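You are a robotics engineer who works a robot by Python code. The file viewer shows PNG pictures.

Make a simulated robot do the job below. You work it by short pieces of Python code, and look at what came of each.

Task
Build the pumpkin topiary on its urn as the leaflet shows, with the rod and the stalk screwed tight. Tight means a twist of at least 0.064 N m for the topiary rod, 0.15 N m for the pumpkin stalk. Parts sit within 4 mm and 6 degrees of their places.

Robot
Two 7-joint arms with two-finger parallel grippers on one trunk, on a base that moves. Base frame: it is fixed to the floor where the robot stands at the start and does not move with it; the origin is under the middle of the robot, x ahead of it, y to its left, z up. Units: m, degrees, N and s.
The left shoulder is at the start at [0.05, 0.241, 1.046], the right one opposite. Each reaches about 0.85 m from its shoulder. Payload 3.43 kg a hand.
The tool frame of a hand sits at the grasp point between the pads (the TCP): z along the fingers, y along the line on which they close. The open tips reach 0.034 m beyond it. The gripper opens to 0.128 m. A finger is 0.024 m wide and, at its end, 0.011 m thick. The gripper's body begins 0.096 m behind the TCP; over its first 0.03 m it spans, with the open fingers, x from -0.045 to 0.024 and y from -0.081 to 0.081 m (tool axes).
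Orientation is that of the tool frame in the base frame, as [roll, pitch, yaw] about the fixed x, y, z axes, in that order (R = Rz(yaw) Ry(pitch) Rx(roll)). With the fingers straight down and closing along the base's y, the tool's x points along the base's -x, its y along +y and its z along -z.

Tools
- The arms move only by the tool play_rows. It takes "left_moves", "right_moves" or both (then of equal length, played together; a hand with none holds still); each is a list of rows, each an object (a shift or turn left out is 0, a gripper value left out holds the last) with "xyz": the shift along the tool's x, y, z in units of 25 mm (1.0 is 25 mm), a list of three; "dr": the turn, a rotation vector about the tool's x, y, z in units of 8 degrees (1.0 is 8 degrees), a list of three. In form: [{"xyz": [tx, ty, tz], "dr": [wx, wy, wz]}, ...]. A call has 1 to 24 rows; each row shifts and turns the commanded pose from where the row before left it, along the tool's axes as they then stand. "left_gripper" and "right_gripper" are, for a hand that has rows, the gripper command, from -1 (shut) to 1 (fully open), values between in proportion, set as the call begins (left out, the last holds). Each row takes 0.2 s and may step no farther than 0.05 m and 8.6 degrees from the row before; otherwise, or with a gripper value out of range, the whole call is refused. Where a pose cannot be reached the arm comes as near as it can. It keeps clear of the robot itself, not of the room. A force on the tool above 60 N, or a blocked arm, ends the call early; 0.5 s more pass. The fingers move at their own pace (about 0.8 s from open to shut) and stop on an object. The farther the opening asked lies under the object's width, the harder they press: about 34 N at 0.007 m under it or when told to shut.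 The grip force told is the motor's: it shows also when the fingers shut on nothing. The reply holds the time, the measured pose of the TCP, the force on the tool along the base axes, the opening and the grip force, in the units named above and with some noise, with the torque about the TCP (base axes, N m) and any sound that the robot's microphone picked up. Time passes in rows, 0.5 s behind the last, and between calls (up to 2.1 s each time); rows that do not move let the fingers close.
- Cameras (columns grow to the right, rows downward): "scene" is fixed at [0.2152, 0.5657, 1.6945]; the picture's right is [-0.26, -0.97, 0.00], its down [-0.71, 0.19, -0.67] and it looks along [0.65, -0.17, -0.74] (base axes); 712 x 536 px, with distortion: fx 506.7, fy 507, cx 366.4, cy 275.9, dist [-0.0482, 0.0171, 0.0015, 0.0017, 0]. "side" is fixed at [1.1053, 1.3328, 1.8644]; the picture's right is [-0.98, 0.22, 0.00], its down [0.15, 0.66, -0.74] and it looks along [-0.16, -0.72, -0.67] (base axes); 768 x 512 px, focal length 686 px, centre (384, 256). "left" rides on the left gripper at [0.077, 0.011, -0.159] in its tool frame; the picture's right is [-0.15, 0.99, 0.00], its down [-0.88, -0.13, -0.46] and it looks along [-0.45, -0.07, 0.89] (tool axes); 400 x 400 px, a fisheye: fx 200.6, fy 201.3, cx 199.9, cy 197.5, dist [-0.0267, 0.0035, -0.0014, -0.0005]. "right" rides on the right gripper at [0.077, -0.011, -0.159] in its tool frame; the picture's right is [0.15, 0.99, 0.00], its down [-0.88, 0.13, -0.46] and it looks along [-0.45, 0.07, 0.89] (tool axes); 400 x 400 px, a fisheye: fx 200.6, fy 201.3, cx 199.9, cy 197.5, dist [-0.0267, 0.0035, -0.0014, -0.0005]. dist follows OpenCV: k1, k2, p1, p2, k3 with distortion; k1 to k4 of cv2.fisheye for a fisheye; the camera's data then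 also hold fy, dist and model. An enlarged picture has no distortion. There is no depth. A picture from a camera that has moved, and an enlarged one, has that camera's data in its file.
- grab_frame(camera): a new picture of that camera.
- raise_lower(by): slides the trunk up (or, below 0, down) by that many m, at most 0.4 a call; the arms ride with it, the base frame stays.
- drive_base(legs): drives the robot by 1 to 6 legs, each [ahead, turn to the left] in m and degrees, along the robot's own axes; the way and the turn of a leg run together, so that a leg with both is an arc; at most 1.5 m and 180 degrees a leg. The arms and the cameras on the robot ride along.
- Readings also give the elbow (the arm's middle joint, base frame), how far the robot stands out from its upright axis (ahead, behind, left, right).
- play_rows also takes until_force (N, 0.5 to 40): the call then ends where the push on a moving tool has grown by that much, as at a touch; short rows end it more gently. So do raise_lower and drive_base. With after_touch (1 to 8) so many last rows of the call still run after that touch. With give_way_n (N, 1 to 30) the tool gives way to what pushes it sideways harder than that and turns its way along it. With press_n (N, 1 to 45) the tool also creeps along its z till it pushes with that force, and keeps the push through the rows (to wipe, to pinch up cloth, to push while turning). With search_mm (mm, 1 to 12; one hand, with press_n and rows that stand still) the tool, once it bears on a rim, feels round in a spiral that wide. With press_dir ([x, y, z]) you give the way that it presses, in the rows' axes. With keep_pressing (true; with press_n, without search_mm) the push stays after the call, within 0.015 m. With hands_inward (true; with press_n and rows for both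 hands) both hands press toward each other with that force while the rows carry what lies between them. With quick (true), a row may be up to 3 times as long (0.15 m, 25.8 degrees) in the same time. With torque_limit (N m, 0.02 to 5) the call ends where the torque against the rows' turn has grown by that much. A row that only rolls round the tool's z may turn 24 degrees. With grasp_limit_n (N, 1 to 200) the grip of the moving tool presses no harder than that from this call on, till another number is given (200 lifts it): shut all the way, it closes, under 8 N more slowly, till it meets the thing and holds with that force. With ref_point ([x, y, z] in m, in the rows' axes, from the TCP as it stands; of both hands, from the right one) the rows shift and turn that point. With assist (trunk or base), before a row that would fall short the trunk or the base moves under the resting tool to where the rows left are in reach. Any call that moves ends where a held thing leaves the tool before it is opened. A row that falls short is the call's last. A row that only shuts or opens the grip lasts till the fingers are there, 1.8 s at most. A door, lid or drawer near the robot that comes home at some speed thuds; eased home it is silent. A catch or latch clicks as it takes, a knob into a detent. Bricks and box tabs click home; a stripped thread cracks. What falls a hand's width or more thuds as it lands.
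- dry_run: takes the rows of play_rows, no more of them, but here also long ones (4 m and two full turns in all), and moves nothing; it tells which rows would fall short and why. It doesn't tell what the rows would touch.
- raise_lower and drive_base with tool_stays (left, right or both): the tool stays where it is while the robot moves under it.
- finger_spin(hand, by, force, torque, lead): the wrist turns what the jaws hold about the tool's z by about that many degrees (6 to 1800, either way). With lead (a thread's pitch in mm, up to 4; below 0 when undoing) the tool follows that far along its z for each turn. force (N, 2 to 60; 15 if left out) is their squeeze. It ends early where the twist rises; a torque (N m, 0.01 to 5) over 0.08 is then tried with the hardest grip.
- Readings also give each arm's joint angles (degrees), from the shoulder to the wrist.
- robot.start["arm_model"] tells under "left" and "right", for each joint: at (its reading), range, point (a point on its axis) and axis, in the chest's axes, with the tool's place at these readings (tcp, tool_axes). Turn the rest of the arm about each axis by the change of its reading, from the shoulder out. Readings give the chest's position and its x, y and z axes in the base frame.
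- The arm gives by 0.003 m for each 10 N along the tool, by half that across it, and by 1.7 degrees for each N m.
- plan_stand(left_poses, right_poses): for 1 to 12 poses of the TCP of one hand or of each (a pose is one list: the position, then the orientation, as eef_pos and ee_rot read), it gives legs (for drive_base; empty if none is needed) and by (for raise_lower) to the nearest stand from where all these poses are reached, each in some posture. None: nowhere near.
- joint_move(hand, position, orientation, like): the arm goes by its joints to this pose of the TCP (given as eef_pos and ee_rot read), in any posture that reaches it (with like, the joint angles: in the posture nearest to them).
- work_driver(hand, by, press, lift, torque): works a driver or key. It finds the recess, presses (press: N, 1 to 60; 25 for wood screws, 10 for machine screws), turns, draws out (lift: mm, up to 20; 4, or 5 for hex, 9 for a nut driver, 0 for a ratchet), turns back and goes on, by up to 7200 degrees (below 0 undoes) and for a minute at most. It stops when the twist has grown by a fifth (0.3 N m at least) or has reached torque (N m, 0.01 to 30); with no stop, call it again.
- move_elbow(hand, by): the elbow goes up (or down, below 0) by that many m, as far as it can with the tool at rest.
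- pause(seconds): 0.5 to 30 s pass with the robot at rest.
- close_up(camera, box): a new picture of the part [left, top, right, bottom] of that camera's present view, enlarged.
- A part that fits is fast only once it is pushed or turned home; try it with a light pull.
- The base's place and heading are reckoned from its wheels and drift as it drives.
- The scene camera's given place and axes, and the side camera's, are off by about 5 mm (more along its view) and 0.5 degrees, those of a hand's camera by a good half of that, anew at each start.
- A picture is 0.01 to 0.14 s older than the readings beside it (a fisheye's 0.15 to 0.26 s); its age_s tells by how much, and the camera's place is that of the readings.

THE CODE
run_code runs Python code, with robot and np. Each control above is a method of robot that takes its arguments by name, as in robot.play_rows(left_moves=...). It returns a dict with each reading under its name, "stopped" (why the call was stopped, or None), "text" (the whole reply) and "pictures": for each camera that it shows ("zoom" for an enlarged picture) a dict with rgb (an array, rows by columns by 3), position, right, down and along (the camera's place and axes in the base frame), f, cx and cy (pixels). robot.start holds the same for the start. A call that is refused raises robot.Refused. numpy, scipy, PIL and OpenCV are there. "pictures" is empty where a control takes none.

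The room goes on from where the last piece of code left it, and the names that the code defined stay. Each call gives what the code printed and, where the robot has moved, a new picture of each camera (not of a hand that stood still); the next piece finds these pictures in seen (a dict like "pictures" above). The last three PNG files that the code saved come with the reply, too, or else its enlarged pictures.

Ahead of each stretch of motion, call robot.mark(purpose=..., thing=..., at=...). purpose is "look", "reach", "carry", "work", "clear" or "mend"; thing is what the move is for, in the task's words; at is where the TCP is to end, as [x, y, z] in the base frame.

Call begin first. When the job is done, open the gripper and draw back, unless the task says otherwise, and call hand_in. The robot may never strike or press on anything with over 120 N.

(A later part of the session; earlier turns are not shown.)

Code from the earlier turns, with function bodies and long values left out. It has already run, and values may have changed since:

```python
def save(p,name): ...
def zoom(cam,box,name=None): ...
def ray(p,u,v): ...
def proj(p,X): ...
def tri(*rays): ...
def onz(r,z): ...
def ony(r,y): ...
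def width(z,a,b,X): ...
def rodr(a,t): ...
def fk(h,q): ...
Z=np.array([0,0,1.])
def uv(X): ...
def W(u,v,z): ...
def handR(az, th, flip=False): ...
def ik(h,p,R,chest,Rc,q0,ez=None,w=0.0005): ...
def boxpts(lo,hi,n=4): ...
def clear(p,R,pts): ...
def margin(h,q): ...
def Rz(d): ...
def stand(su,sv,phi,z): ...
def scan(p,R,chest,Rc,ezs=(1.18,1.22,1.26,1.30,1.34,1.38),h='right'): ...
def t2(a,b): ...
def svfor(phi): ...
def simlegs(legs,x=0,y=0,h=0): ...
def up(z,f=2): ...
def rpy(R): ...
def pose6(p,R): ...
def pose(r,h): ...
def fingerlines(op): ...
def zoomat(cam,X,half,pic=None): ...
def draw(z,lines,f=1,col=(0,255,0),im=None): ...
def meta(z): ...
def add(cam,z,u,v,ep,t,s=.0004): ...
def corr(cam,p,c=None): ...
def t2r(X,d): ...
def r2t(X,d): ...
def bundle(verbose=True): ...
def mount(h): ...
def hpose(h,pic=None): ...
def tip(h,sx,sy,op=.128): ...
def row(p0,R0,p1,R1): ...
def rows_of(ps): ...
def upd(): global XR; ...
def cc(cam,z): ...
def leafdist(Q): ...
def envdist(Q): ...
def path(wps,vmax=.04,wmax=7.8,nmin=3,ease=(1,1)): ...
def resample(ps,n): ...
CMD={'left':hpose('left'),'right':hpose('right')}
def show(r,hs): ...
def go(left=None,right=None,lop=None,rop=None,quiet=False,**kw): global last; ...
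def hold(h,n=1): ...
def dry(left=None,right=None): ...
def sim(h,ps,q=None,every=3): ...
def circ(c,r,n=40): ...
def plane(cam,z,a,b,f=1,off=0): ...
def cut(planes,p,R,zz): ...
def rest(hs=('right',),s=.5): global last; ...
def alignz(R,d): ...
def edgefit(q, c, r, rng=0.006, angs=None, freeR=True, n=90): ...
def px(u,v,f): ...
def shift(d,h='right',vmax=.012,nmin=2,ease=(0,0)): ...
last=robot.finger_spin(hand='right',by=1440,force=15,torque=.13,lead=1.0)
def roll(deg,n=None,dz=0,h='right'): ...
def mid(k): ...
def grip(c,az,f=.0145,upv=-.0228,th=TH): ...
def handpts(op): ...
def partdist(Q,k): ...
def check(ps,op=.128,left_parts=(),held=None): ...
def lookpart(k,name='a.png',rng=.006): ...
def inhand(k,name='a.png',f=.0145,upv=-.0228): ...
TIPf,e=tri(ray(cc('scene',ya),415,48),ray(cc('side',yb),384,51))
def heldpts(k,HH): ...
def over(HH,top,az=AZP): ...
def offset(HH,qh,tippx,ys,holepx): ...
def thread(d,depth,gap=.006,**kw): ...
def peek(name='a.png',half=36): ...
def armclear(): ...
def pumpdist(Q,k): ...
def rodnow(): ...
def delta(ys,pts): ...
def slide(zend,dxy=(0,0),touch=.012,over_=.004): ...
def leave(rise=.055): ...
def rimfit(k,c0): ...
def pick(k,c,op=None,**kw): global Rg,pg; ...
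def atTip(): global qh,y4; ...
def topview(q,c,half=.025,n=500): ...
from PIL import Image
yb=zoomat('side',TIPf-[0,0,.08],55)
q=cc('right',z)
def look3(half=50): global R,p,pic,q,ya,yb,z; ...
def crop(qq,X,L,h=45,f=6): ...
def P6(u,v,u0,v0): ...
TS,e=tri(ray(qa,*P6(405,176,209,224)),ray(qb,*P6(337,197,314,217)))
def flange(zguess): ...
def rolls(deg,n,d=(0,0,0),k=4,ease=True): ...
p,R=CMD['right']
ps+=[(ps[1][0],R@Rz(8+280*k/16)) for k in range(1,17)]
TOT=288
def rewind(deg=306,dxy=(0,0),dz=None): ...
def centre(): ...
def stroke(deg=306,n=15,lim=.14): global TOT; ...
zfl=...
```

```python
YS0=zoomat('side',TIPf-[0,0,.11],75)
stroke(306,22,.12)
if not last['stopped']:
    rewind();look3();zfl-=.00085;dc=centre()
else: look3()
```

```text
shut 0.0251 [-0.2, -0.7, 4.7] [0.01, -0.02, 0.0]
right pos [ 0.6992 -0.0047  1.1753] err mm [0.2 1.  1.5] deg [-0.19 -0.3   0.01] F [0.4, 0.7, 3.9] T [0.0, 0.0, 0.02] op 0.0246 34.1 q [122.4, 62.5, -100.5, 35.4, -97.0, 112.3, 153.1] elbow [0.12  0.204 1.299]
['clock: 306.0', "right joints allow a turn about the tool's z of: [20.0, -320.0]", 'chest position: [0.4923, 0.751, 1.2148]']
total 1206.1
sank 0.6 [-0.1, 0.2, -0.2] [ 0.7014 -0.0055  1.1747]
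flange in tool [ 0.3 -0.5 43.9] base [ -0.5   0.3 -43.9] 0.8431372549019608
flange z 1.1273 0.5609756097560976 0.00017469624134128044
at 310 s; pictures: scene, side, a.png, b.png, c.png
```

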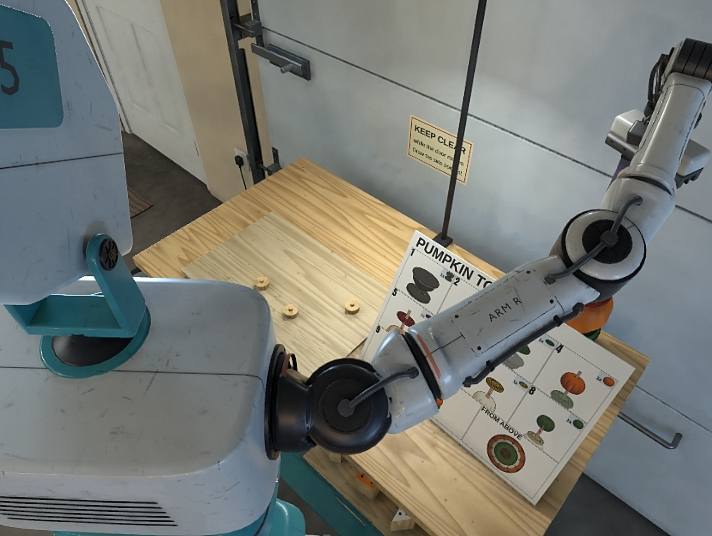

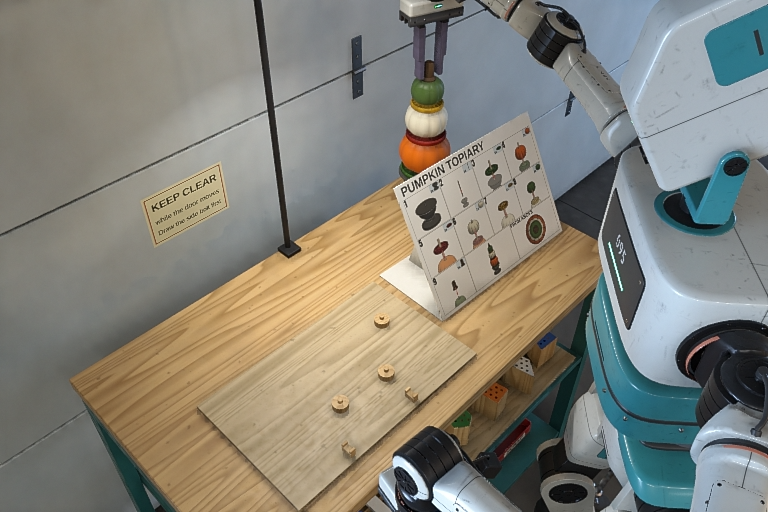

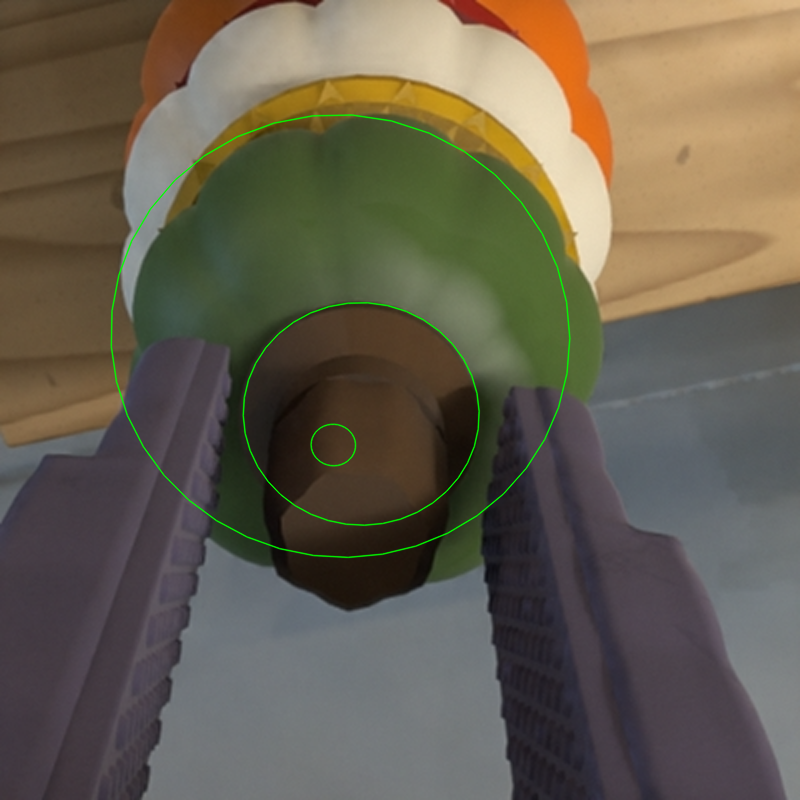

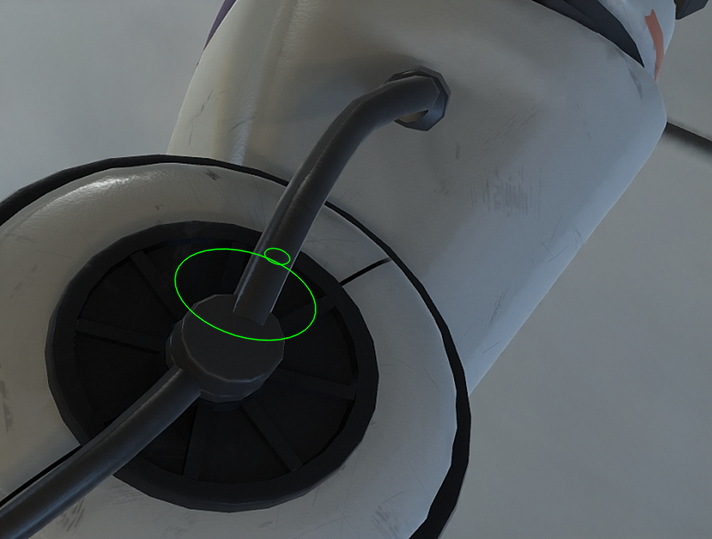

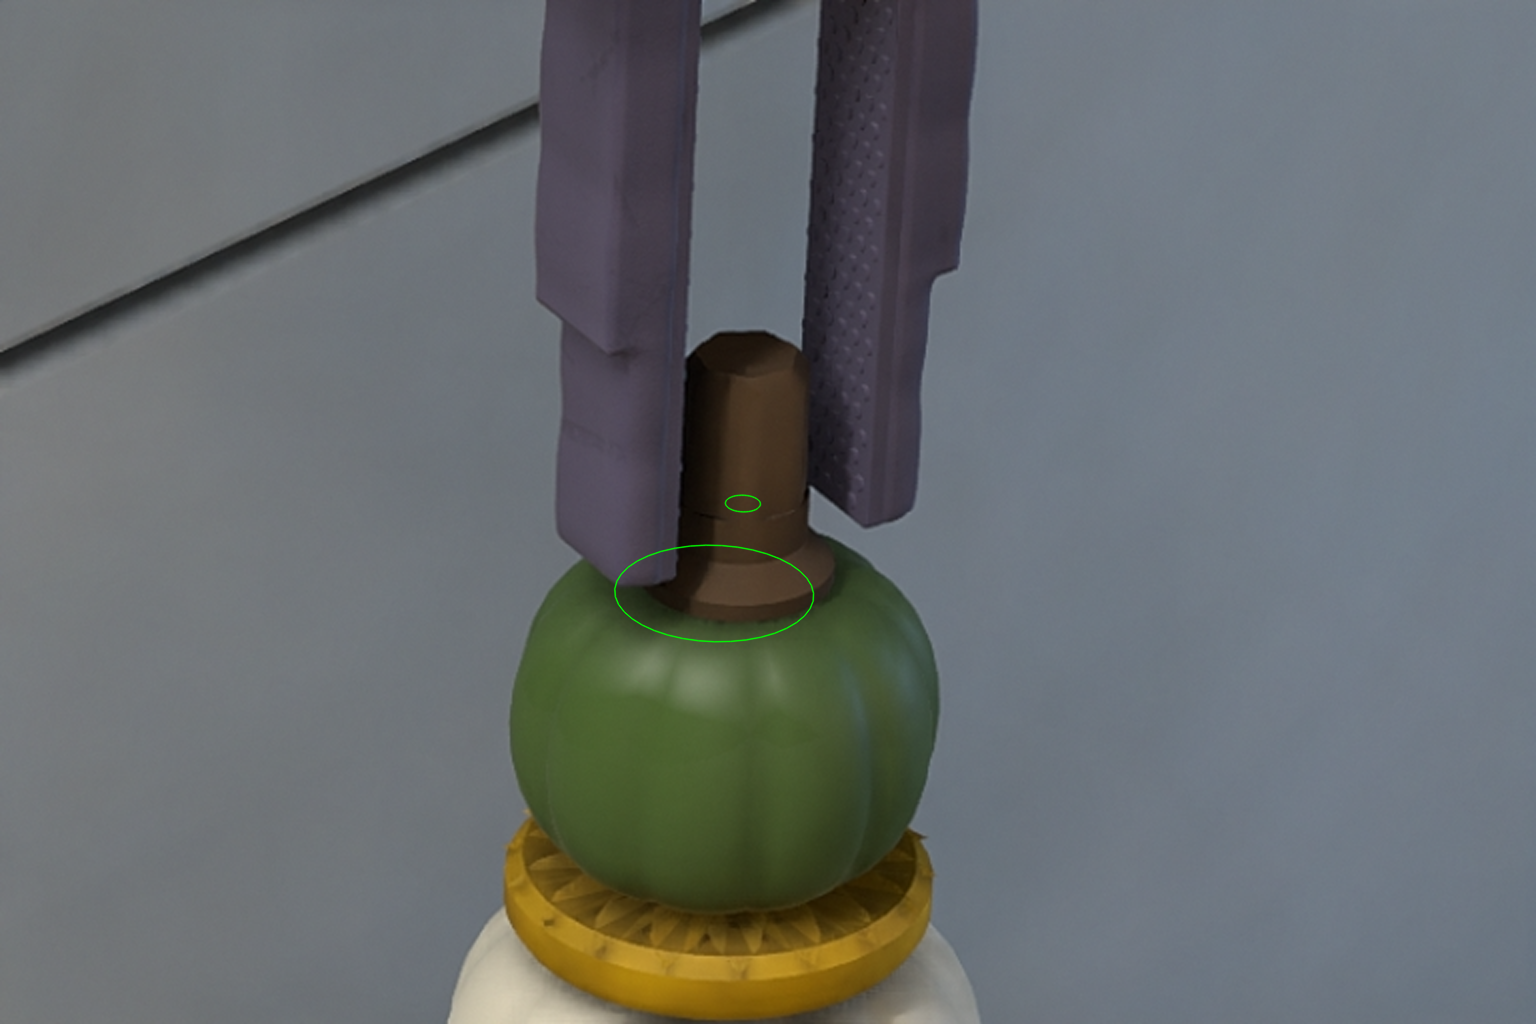

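```python
go(right=hold('right',1),rop=0,quiet=True);print('shut',last['right_opening'],last['right_ft_force'],last['right_ft_torque']);j0=last['right_joint angles'][6]
p_,R_=CMD['right'];A=np.r_[0,np.cumsum([8]+[17]*9+[14,10]+[7]*12)];print(A[-1],len(A))
go(right=[(p_,R_@Rz(a)) for a in A],press_n=13,torque_limit=.18);TOT+=last['right_joint angles'][6]-j0;print('total',TOT)
look3();YS1=zoomat('side',TIPf-[0,0,.11],75);Image.fromarray(np.hstack([YS0['rgb'][:,180:590],YS1['rgb'][:,180:590]])).save('b.png')
```

```text
shut 0.025 [-0.6, 0.0, 3.8] [-0.03, -0.03, -0.03]
269 25
right pos [ 0.6999 -0.0055  1.1741] err mm [-1.5 -0.1 -0.5] deg [-0.2   0.29 61.77] F [-1.0, 1.3, 1.5] T [0.04, 0.04, -0.11] op 0.0247 33.7 q [119.2, 62.5, -93.0, 35.2, -101.7, 113.9, 54.3] elbow [0.125 0.206 1.296]
['clock: 316.1', "right joints allow a turn about the tool's z of: [110.0, -220.0]", 'chest position: [0.492, 0.7511, 1.2145]', 'stopped in row 16 (right hand): the torque grew by the amount asked; the commanded pose is now the measured one']
total 1413.8
at 316 s; pictures: scene, right, side, a.png, c.png, b.png
```

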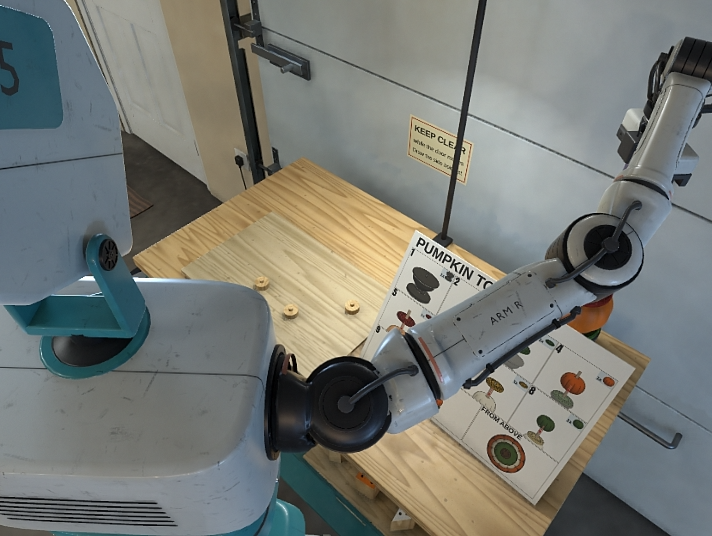

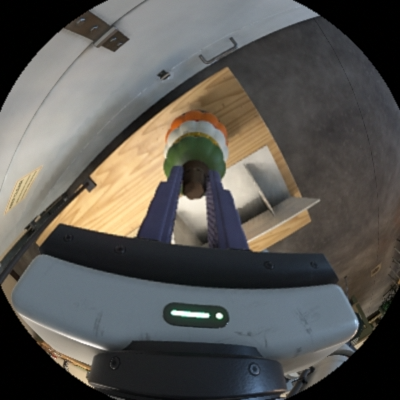

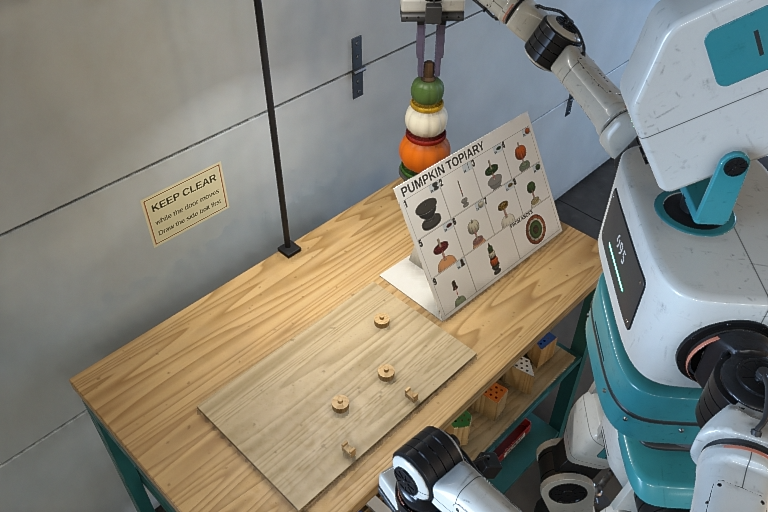

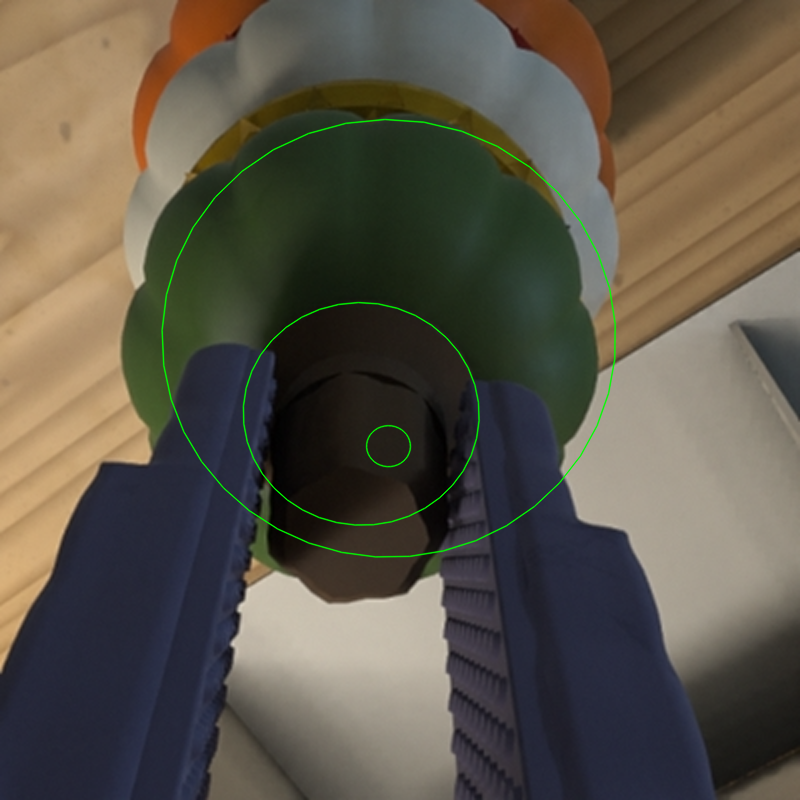

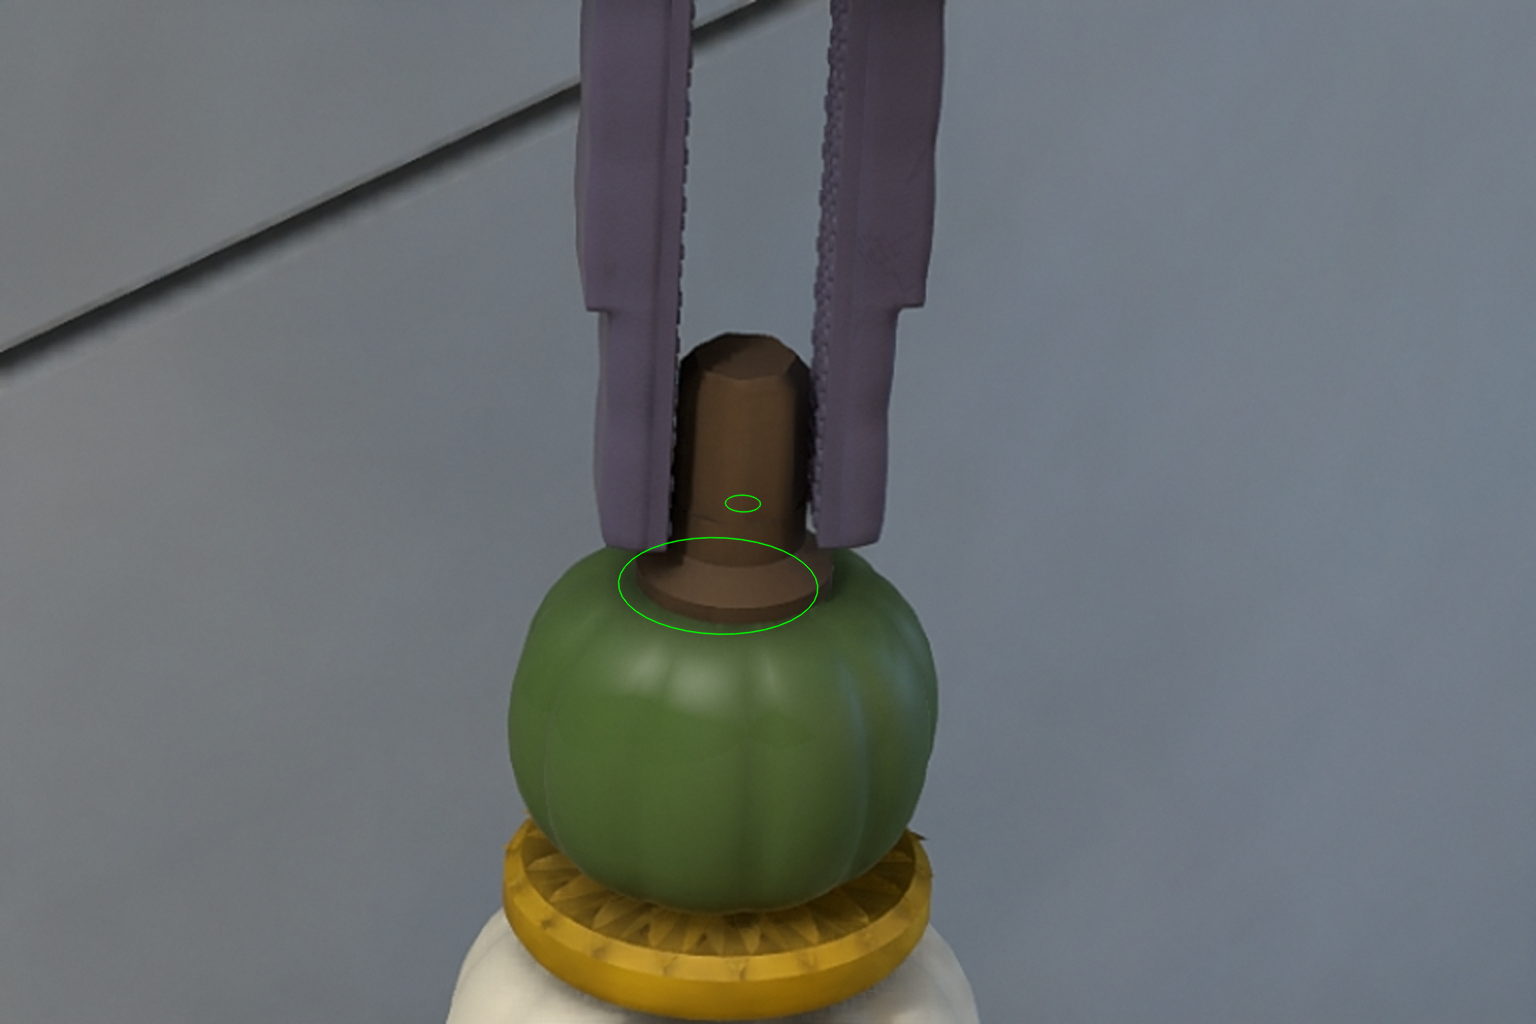

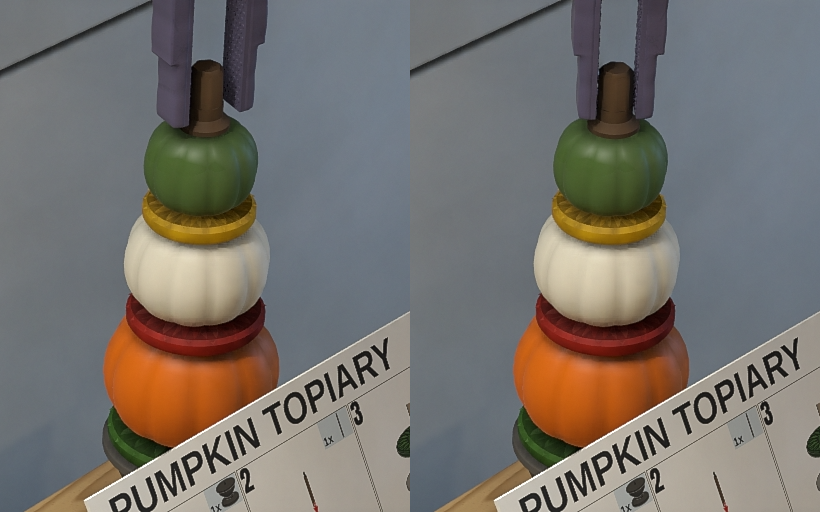

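```python
YB2=yb
p_,R_=CMD['right'];A=[0,.5,1,1.5,2,2.5,3,3,3,3]
go(right=[(p_,R_@Rz(a)) for a in A],press_n=13,torque_limit=.6)
print(last['text'])
look3()
```

```text
right pos [ 0.6999 -0.0052  1.1733] err mm [-0.   0.3 -0.8] deg [-0.39  0.06  0.39] F [-2.6, -1.7, 12.4] T [-0.06, 0.16, 0.11] op 0.0244 33.5 q [119.0, 63.0, -92.8, 36.4, -101.9, 113.7, 57.5] elbow [0.12  0.204 1.29 ]
['clock: 318.1', "right joints allow a turn about the tool's z of: [110.0, -230.0]", 'chest position: [0.4914, 0.7521, 1.2142]']
clock: 318.1
left_eef_pos: [0.9804, 0.9432, 0.9576]
left_ee_rot: [-179.7, 0.0, -160.2]
left_ft_force: [0.3, -0.1, -0.6]
left_mean force: [0.51, -0.48, 0.08]
left_ft_torque: [-0.01, -0.03, 0.01]
left_opening: 0.05
left_grip_force: 0.1
left_joint angles: [88.9, 68.4, -92.4, 112.9, -91.7, 86.8, -98.7]
left_elbow: [0.8188, 1.1993, 1.2126]
right_eef_pos: [0.7002, -0.0039, 1.1749]
right_ee_rot: [-179.8, -0.5, -104.1]
right_ft_force: [-2.6, -1.7, 12.4]
right_mean force: [-2.31, -1.71, 13.06]
right_ft_torque: [-0.06, 0.16, 0.11]
right_opening: 0.0244
right_grip_force: 33.5
right_joint angles: [119.0, 63.0, -92.8, 36.4, -101.9, 113.7, 57.5]
right_elbow: [0.5237, 0.2097, 1.2897]
right joints allow a turn about the tool's z of: [110.0, -230.0]
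trunk travel left (down, up): [-0.386, 0.015]
robot x, y, heading: [0.4966, 0.7524, -16.8]
stands out: [0.485, 0.28, 0.586, 0.76]
chest position: [0.4914, 0.7521, 1.2142]
chest axes: [[0.9565, -0.2916, 0.0011], [0.2916, 0.9565, -0.0011], [-0.0007, 0.0014, 1.0]]
stops so far: 1
at 318 s; pictures: scene, side, a.png, b.png, c.png
```

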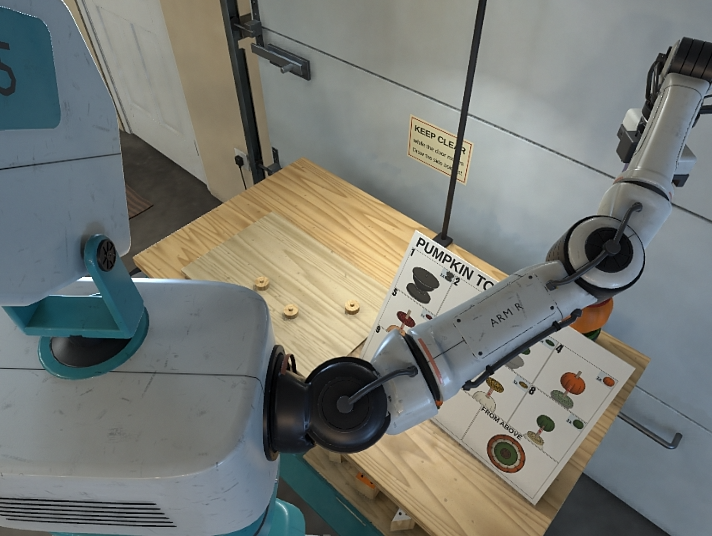

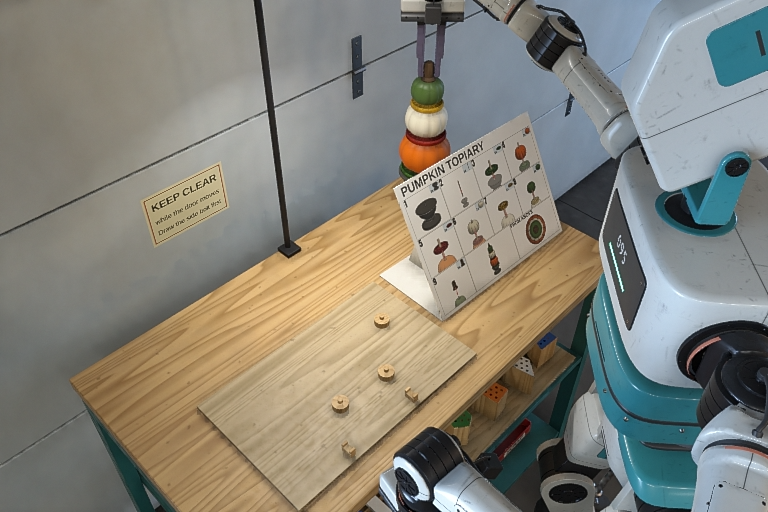

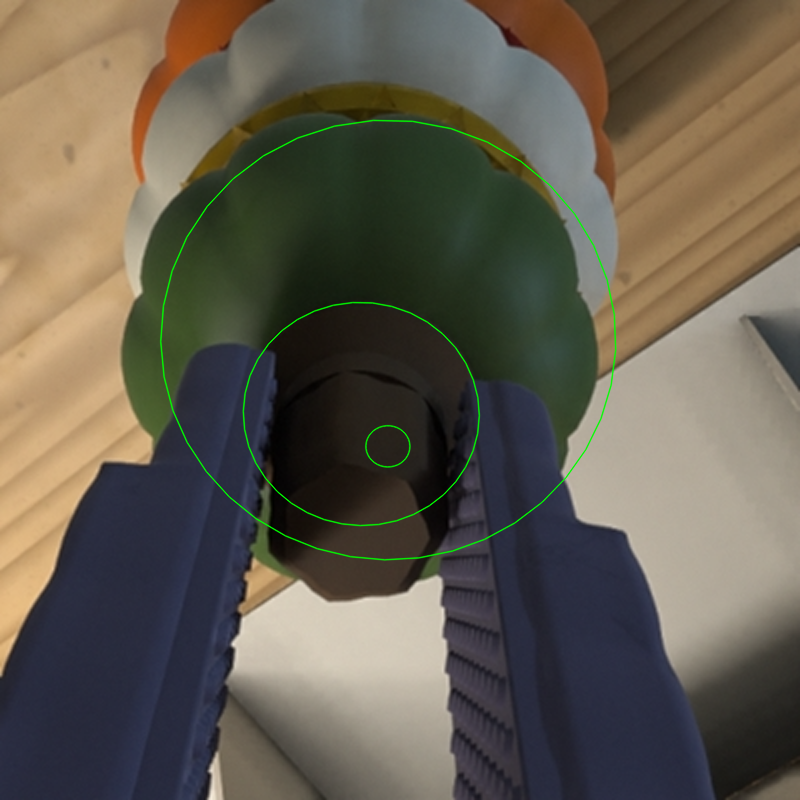

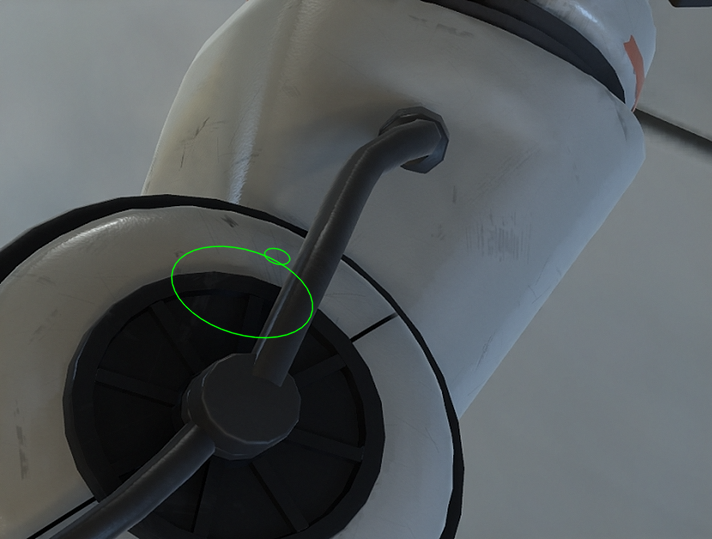

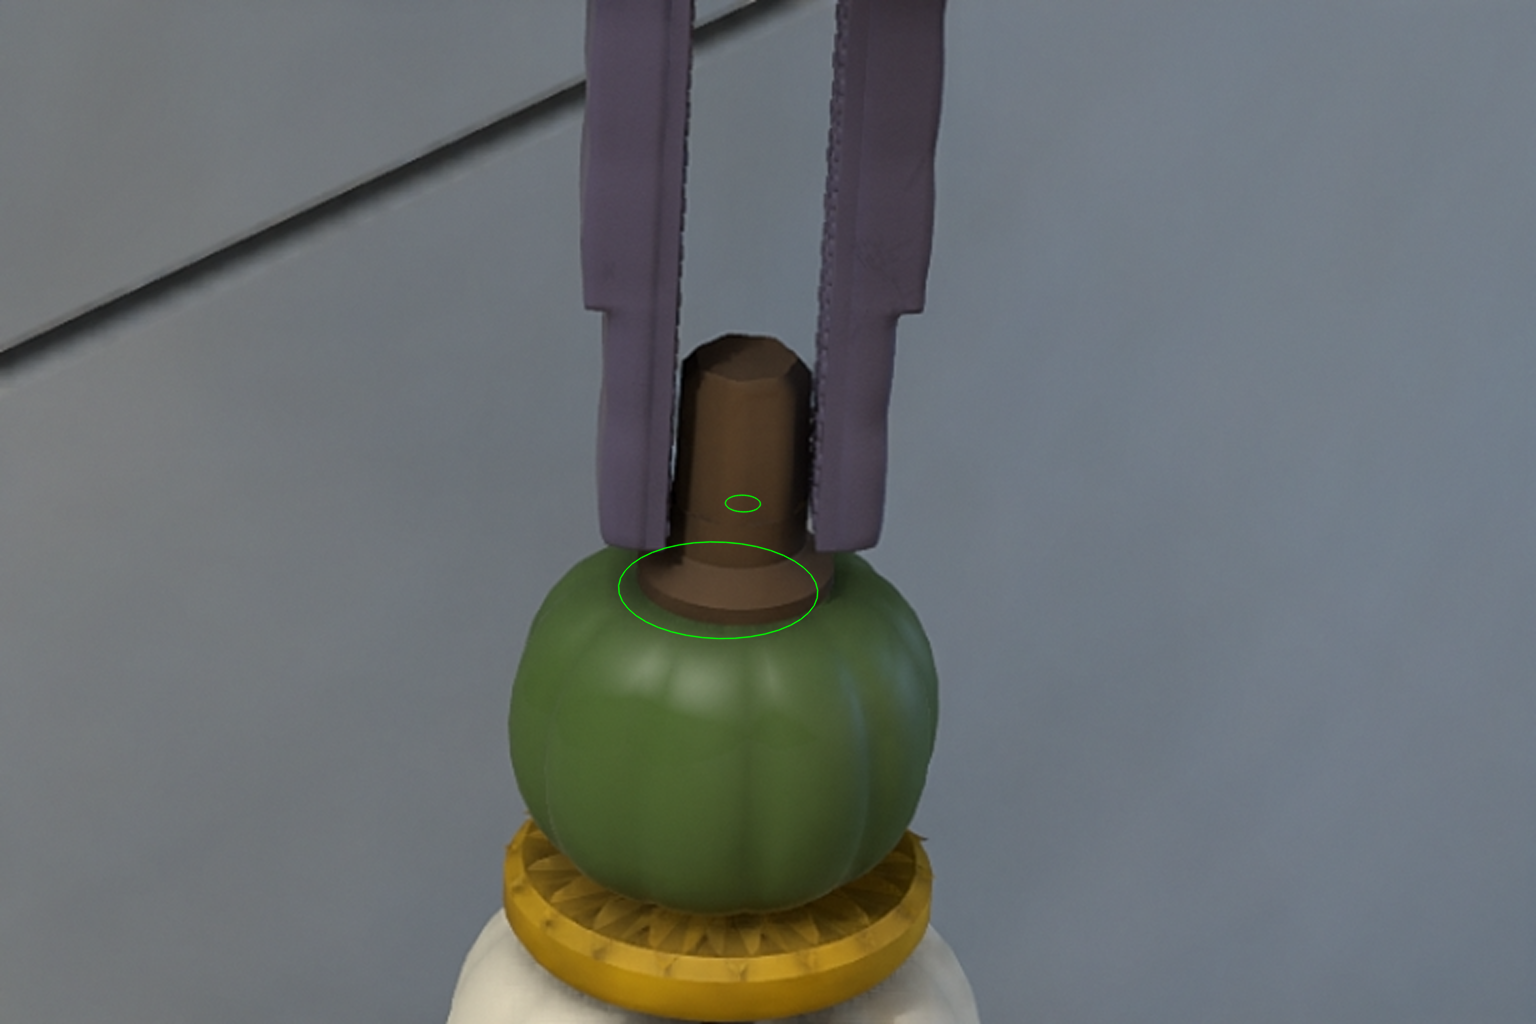

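```python
def tz(n=4):
    T=[last['right_ft_torque'][2]];Fz=[]
    for i in range(n):
        r=robot.grab_frame(camera='right')
        if 'right_ft_torque' in r: T.append(r['right_ft_torque'][2]);Fz.append(r['right_ft_force'][2])
    print('Tz',T,'Fz',Fz);return np.mean(T)
for i in range(2):
    p_,R_=CMD['right'];A=[0,1,2,3,4,5,5]
    go(right=[(p_,R_@Rz(a)) for a in A],press_n=13,torque_limit=.3);TOT+=5
    t=tz(3)
    if t>.21 or last['stopped']:break
look3();YS1=zoomat('side',TIPf-[0,0,.11],75);Image.fromarray(np.hstack([YS0['rgb'][:,180:590],YS1['rgb'][:,180:590]])).save('b.png')
```

```text
right pos [ 0.7008 -0.0048  1.1737] err mm [0.9 0.4 0.4] deg [-0.11 -0.08  0.1 ] F [-1.5, -2.6, 12.5] T [-0.05, 0.18, 0.18] op 0.0244 33.8 q [118.9, 63.2, -92.5, 36.8, -102.0, 113.7, 62.6] elbow [0.118 0.207 1.291]
['clock: 319.5', "right joints allow a turn about the tool's z of: [110.0, -230.0]", 'chest position: [0.4914, 0.752, 1.2142]']
Tz [0.18] Fz []
right pos [ 0.701  -0.0045  1.1739] err mm [0.3 0.4 0.2] deg [0.16 0.1  0.12] F [-2.8, -1.0, 12.1] T [-0.05, -0.02, 0.17] op 0.0244 33.8 q [118.8, 62.8, -92.2, 36.0, -102.2, 113.8, 67.2] elbow [0.125 0.207 1.292]
['clock: 320.9', "right joints allow a turn about the tool's z of: [100.0, -240.0]", 'chest position: [0.4914, 0.752, 1.2141]']
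Tz [0.17] Fz []
at 321 s; pictures: scene, right, side, a.png, c.png, b.png
```

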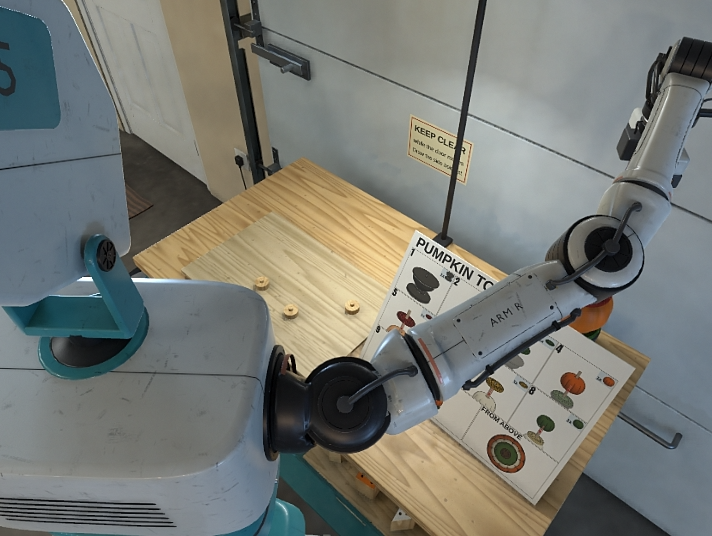

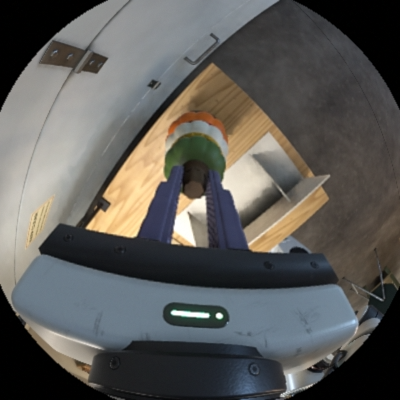

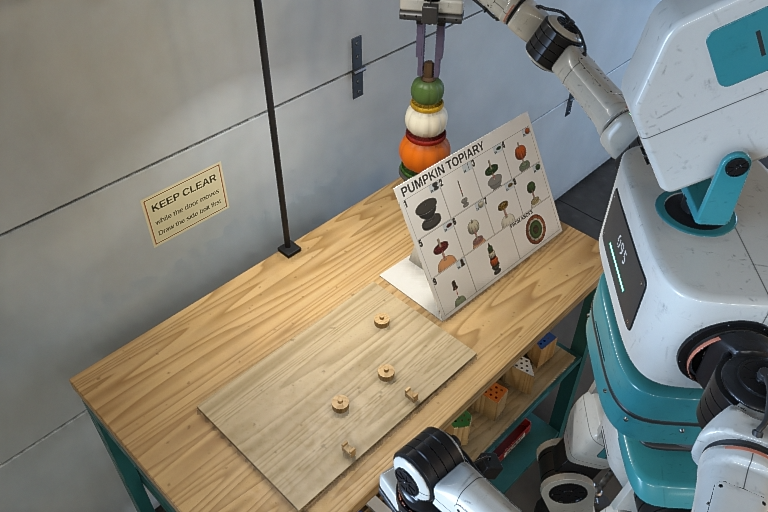

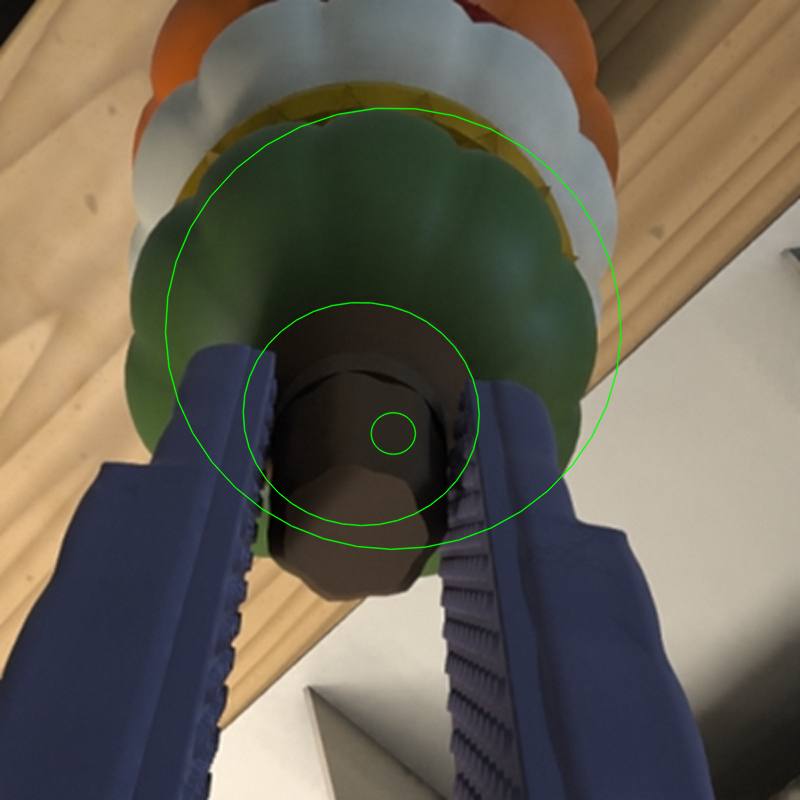

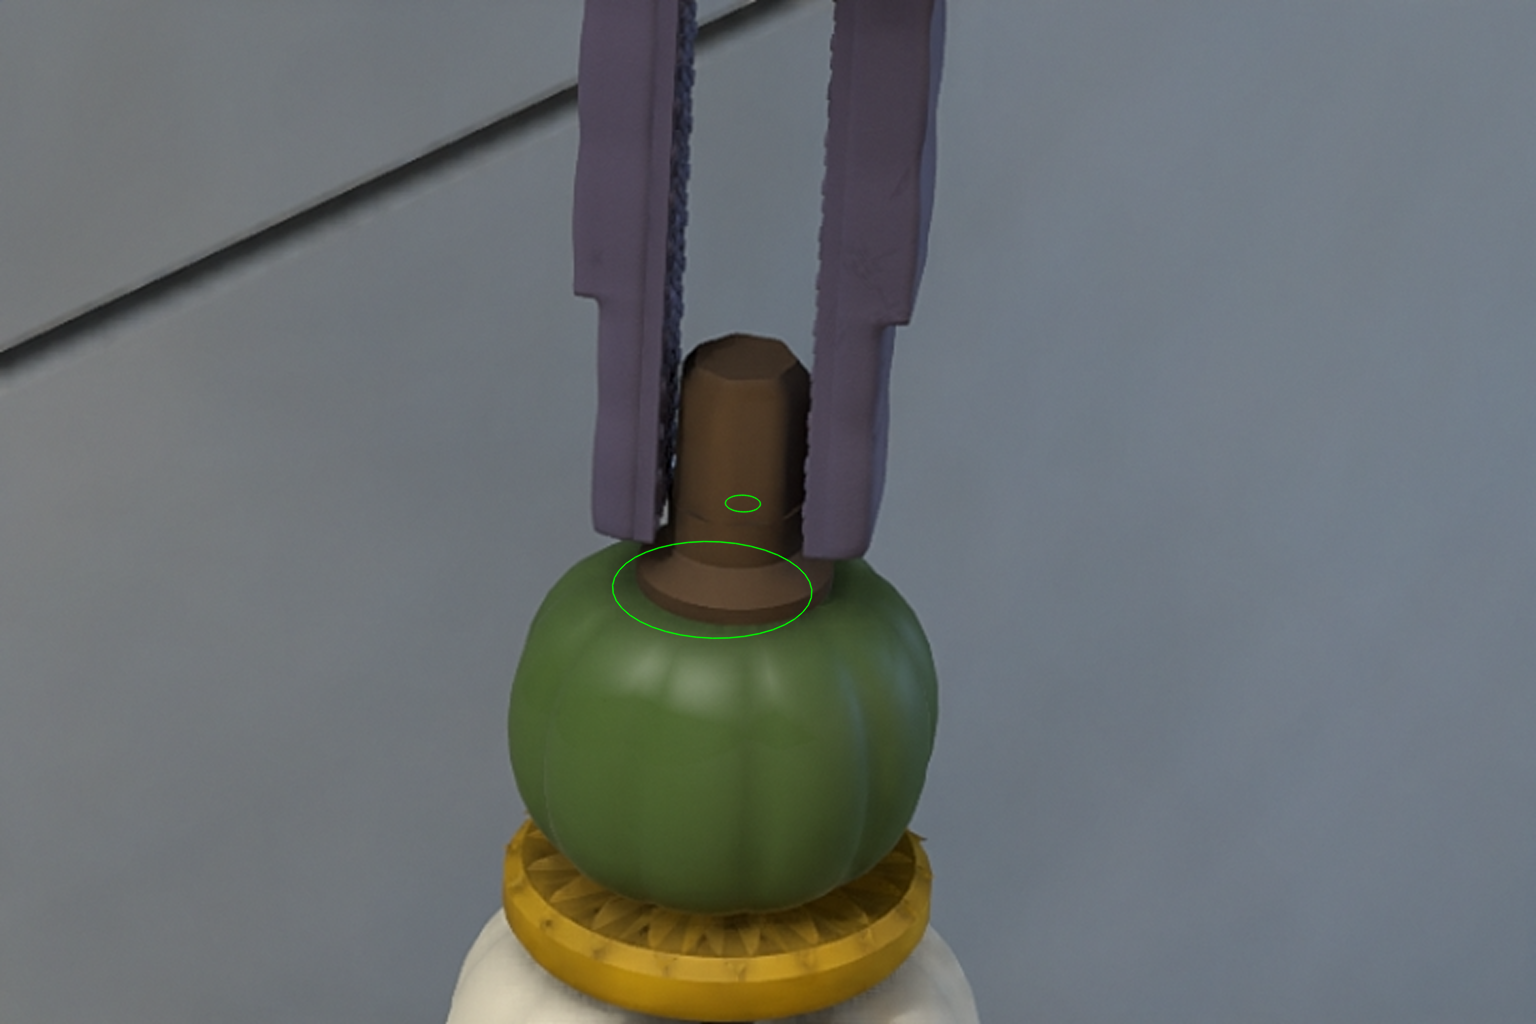

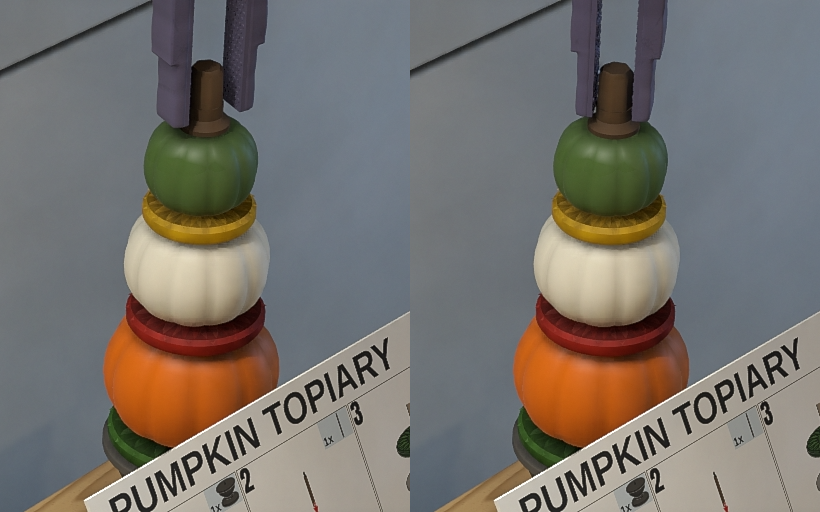

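```python
for i in range(2):
    p_,R_=CMD['right'];A=[0,1.5,3,4.5,6,7.5,7.5]
    go(right=[(p_,R_@Rz(a)) for a in A],press_n=13,torque_limit=.2);TOT+=7.5
    if last['right_ft_torque'][2]>.225 or last['stopped']:break
rest()
look3();YS1=zoomat('side',TIPf-[0,0,.11],75);Image.fromarray(np.hstack([YS0['rgb'][:,180:590],YS1['rgb'][:,180:590]])).save('b.png')
```

```text
right pos [ 0.7015 -0.0048  1.1757] err mm [ 0.4 -0.4  1.7] deg [ 0.21 -0.09 -0.22] F [-3.2, -2.3, 15.2] T [-0.09, -0.01, 0.21] op 0.0243 33.4 q [118.5, 62.7, -91.8, 35.6, -102.5, 113.9, 74.5] elbow [0.122 0.208 1.289]
['clock: 322.5', "right joints allow a turn about the tool's z of: [90.0, -240.0]", 'chest position: [0.4913, 0.7523, 1.2142]']
right pos [ 0.7    -0.0045  1.1742] err mm [-1.4  0.3 -1.5] deg [-0.12 -0.17  0.3 ] F [-0.5, -2.2, 12.3] T [-0.03, 0.07, 0.2] op 0.0243 33.8 q [118.5, 63.1, -91.4, 36.4, -102.6, 114.0, 82.1] elbow [0.118 0.205 1.292]
['clock: 323.8', "right joints allow a turn about the tool's z of: [90.0, -250.0]", 'chest position: [0.4916, 0.7519, 1.2142]']
right pos [ 0.7001 -0.0045  1.1742] err mm [0. 0. 0.] deg [ 0.01 -0.   -0.11] F [-0.7, -1.3, 13.2] T [-0.04, 0.08, 0.19] op 0.0243 34.2 q [118.5, 63.1, -91.4, 36.3, -102.6, 114.0, 82.2] elbow [0.118 0.205 1.292]
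['clock: 324.3', 'chest position: [0.4916, 0.752, 1.2142]']
at 324 s; pictures: scene, right, side, a.png, c.png, b.png
```

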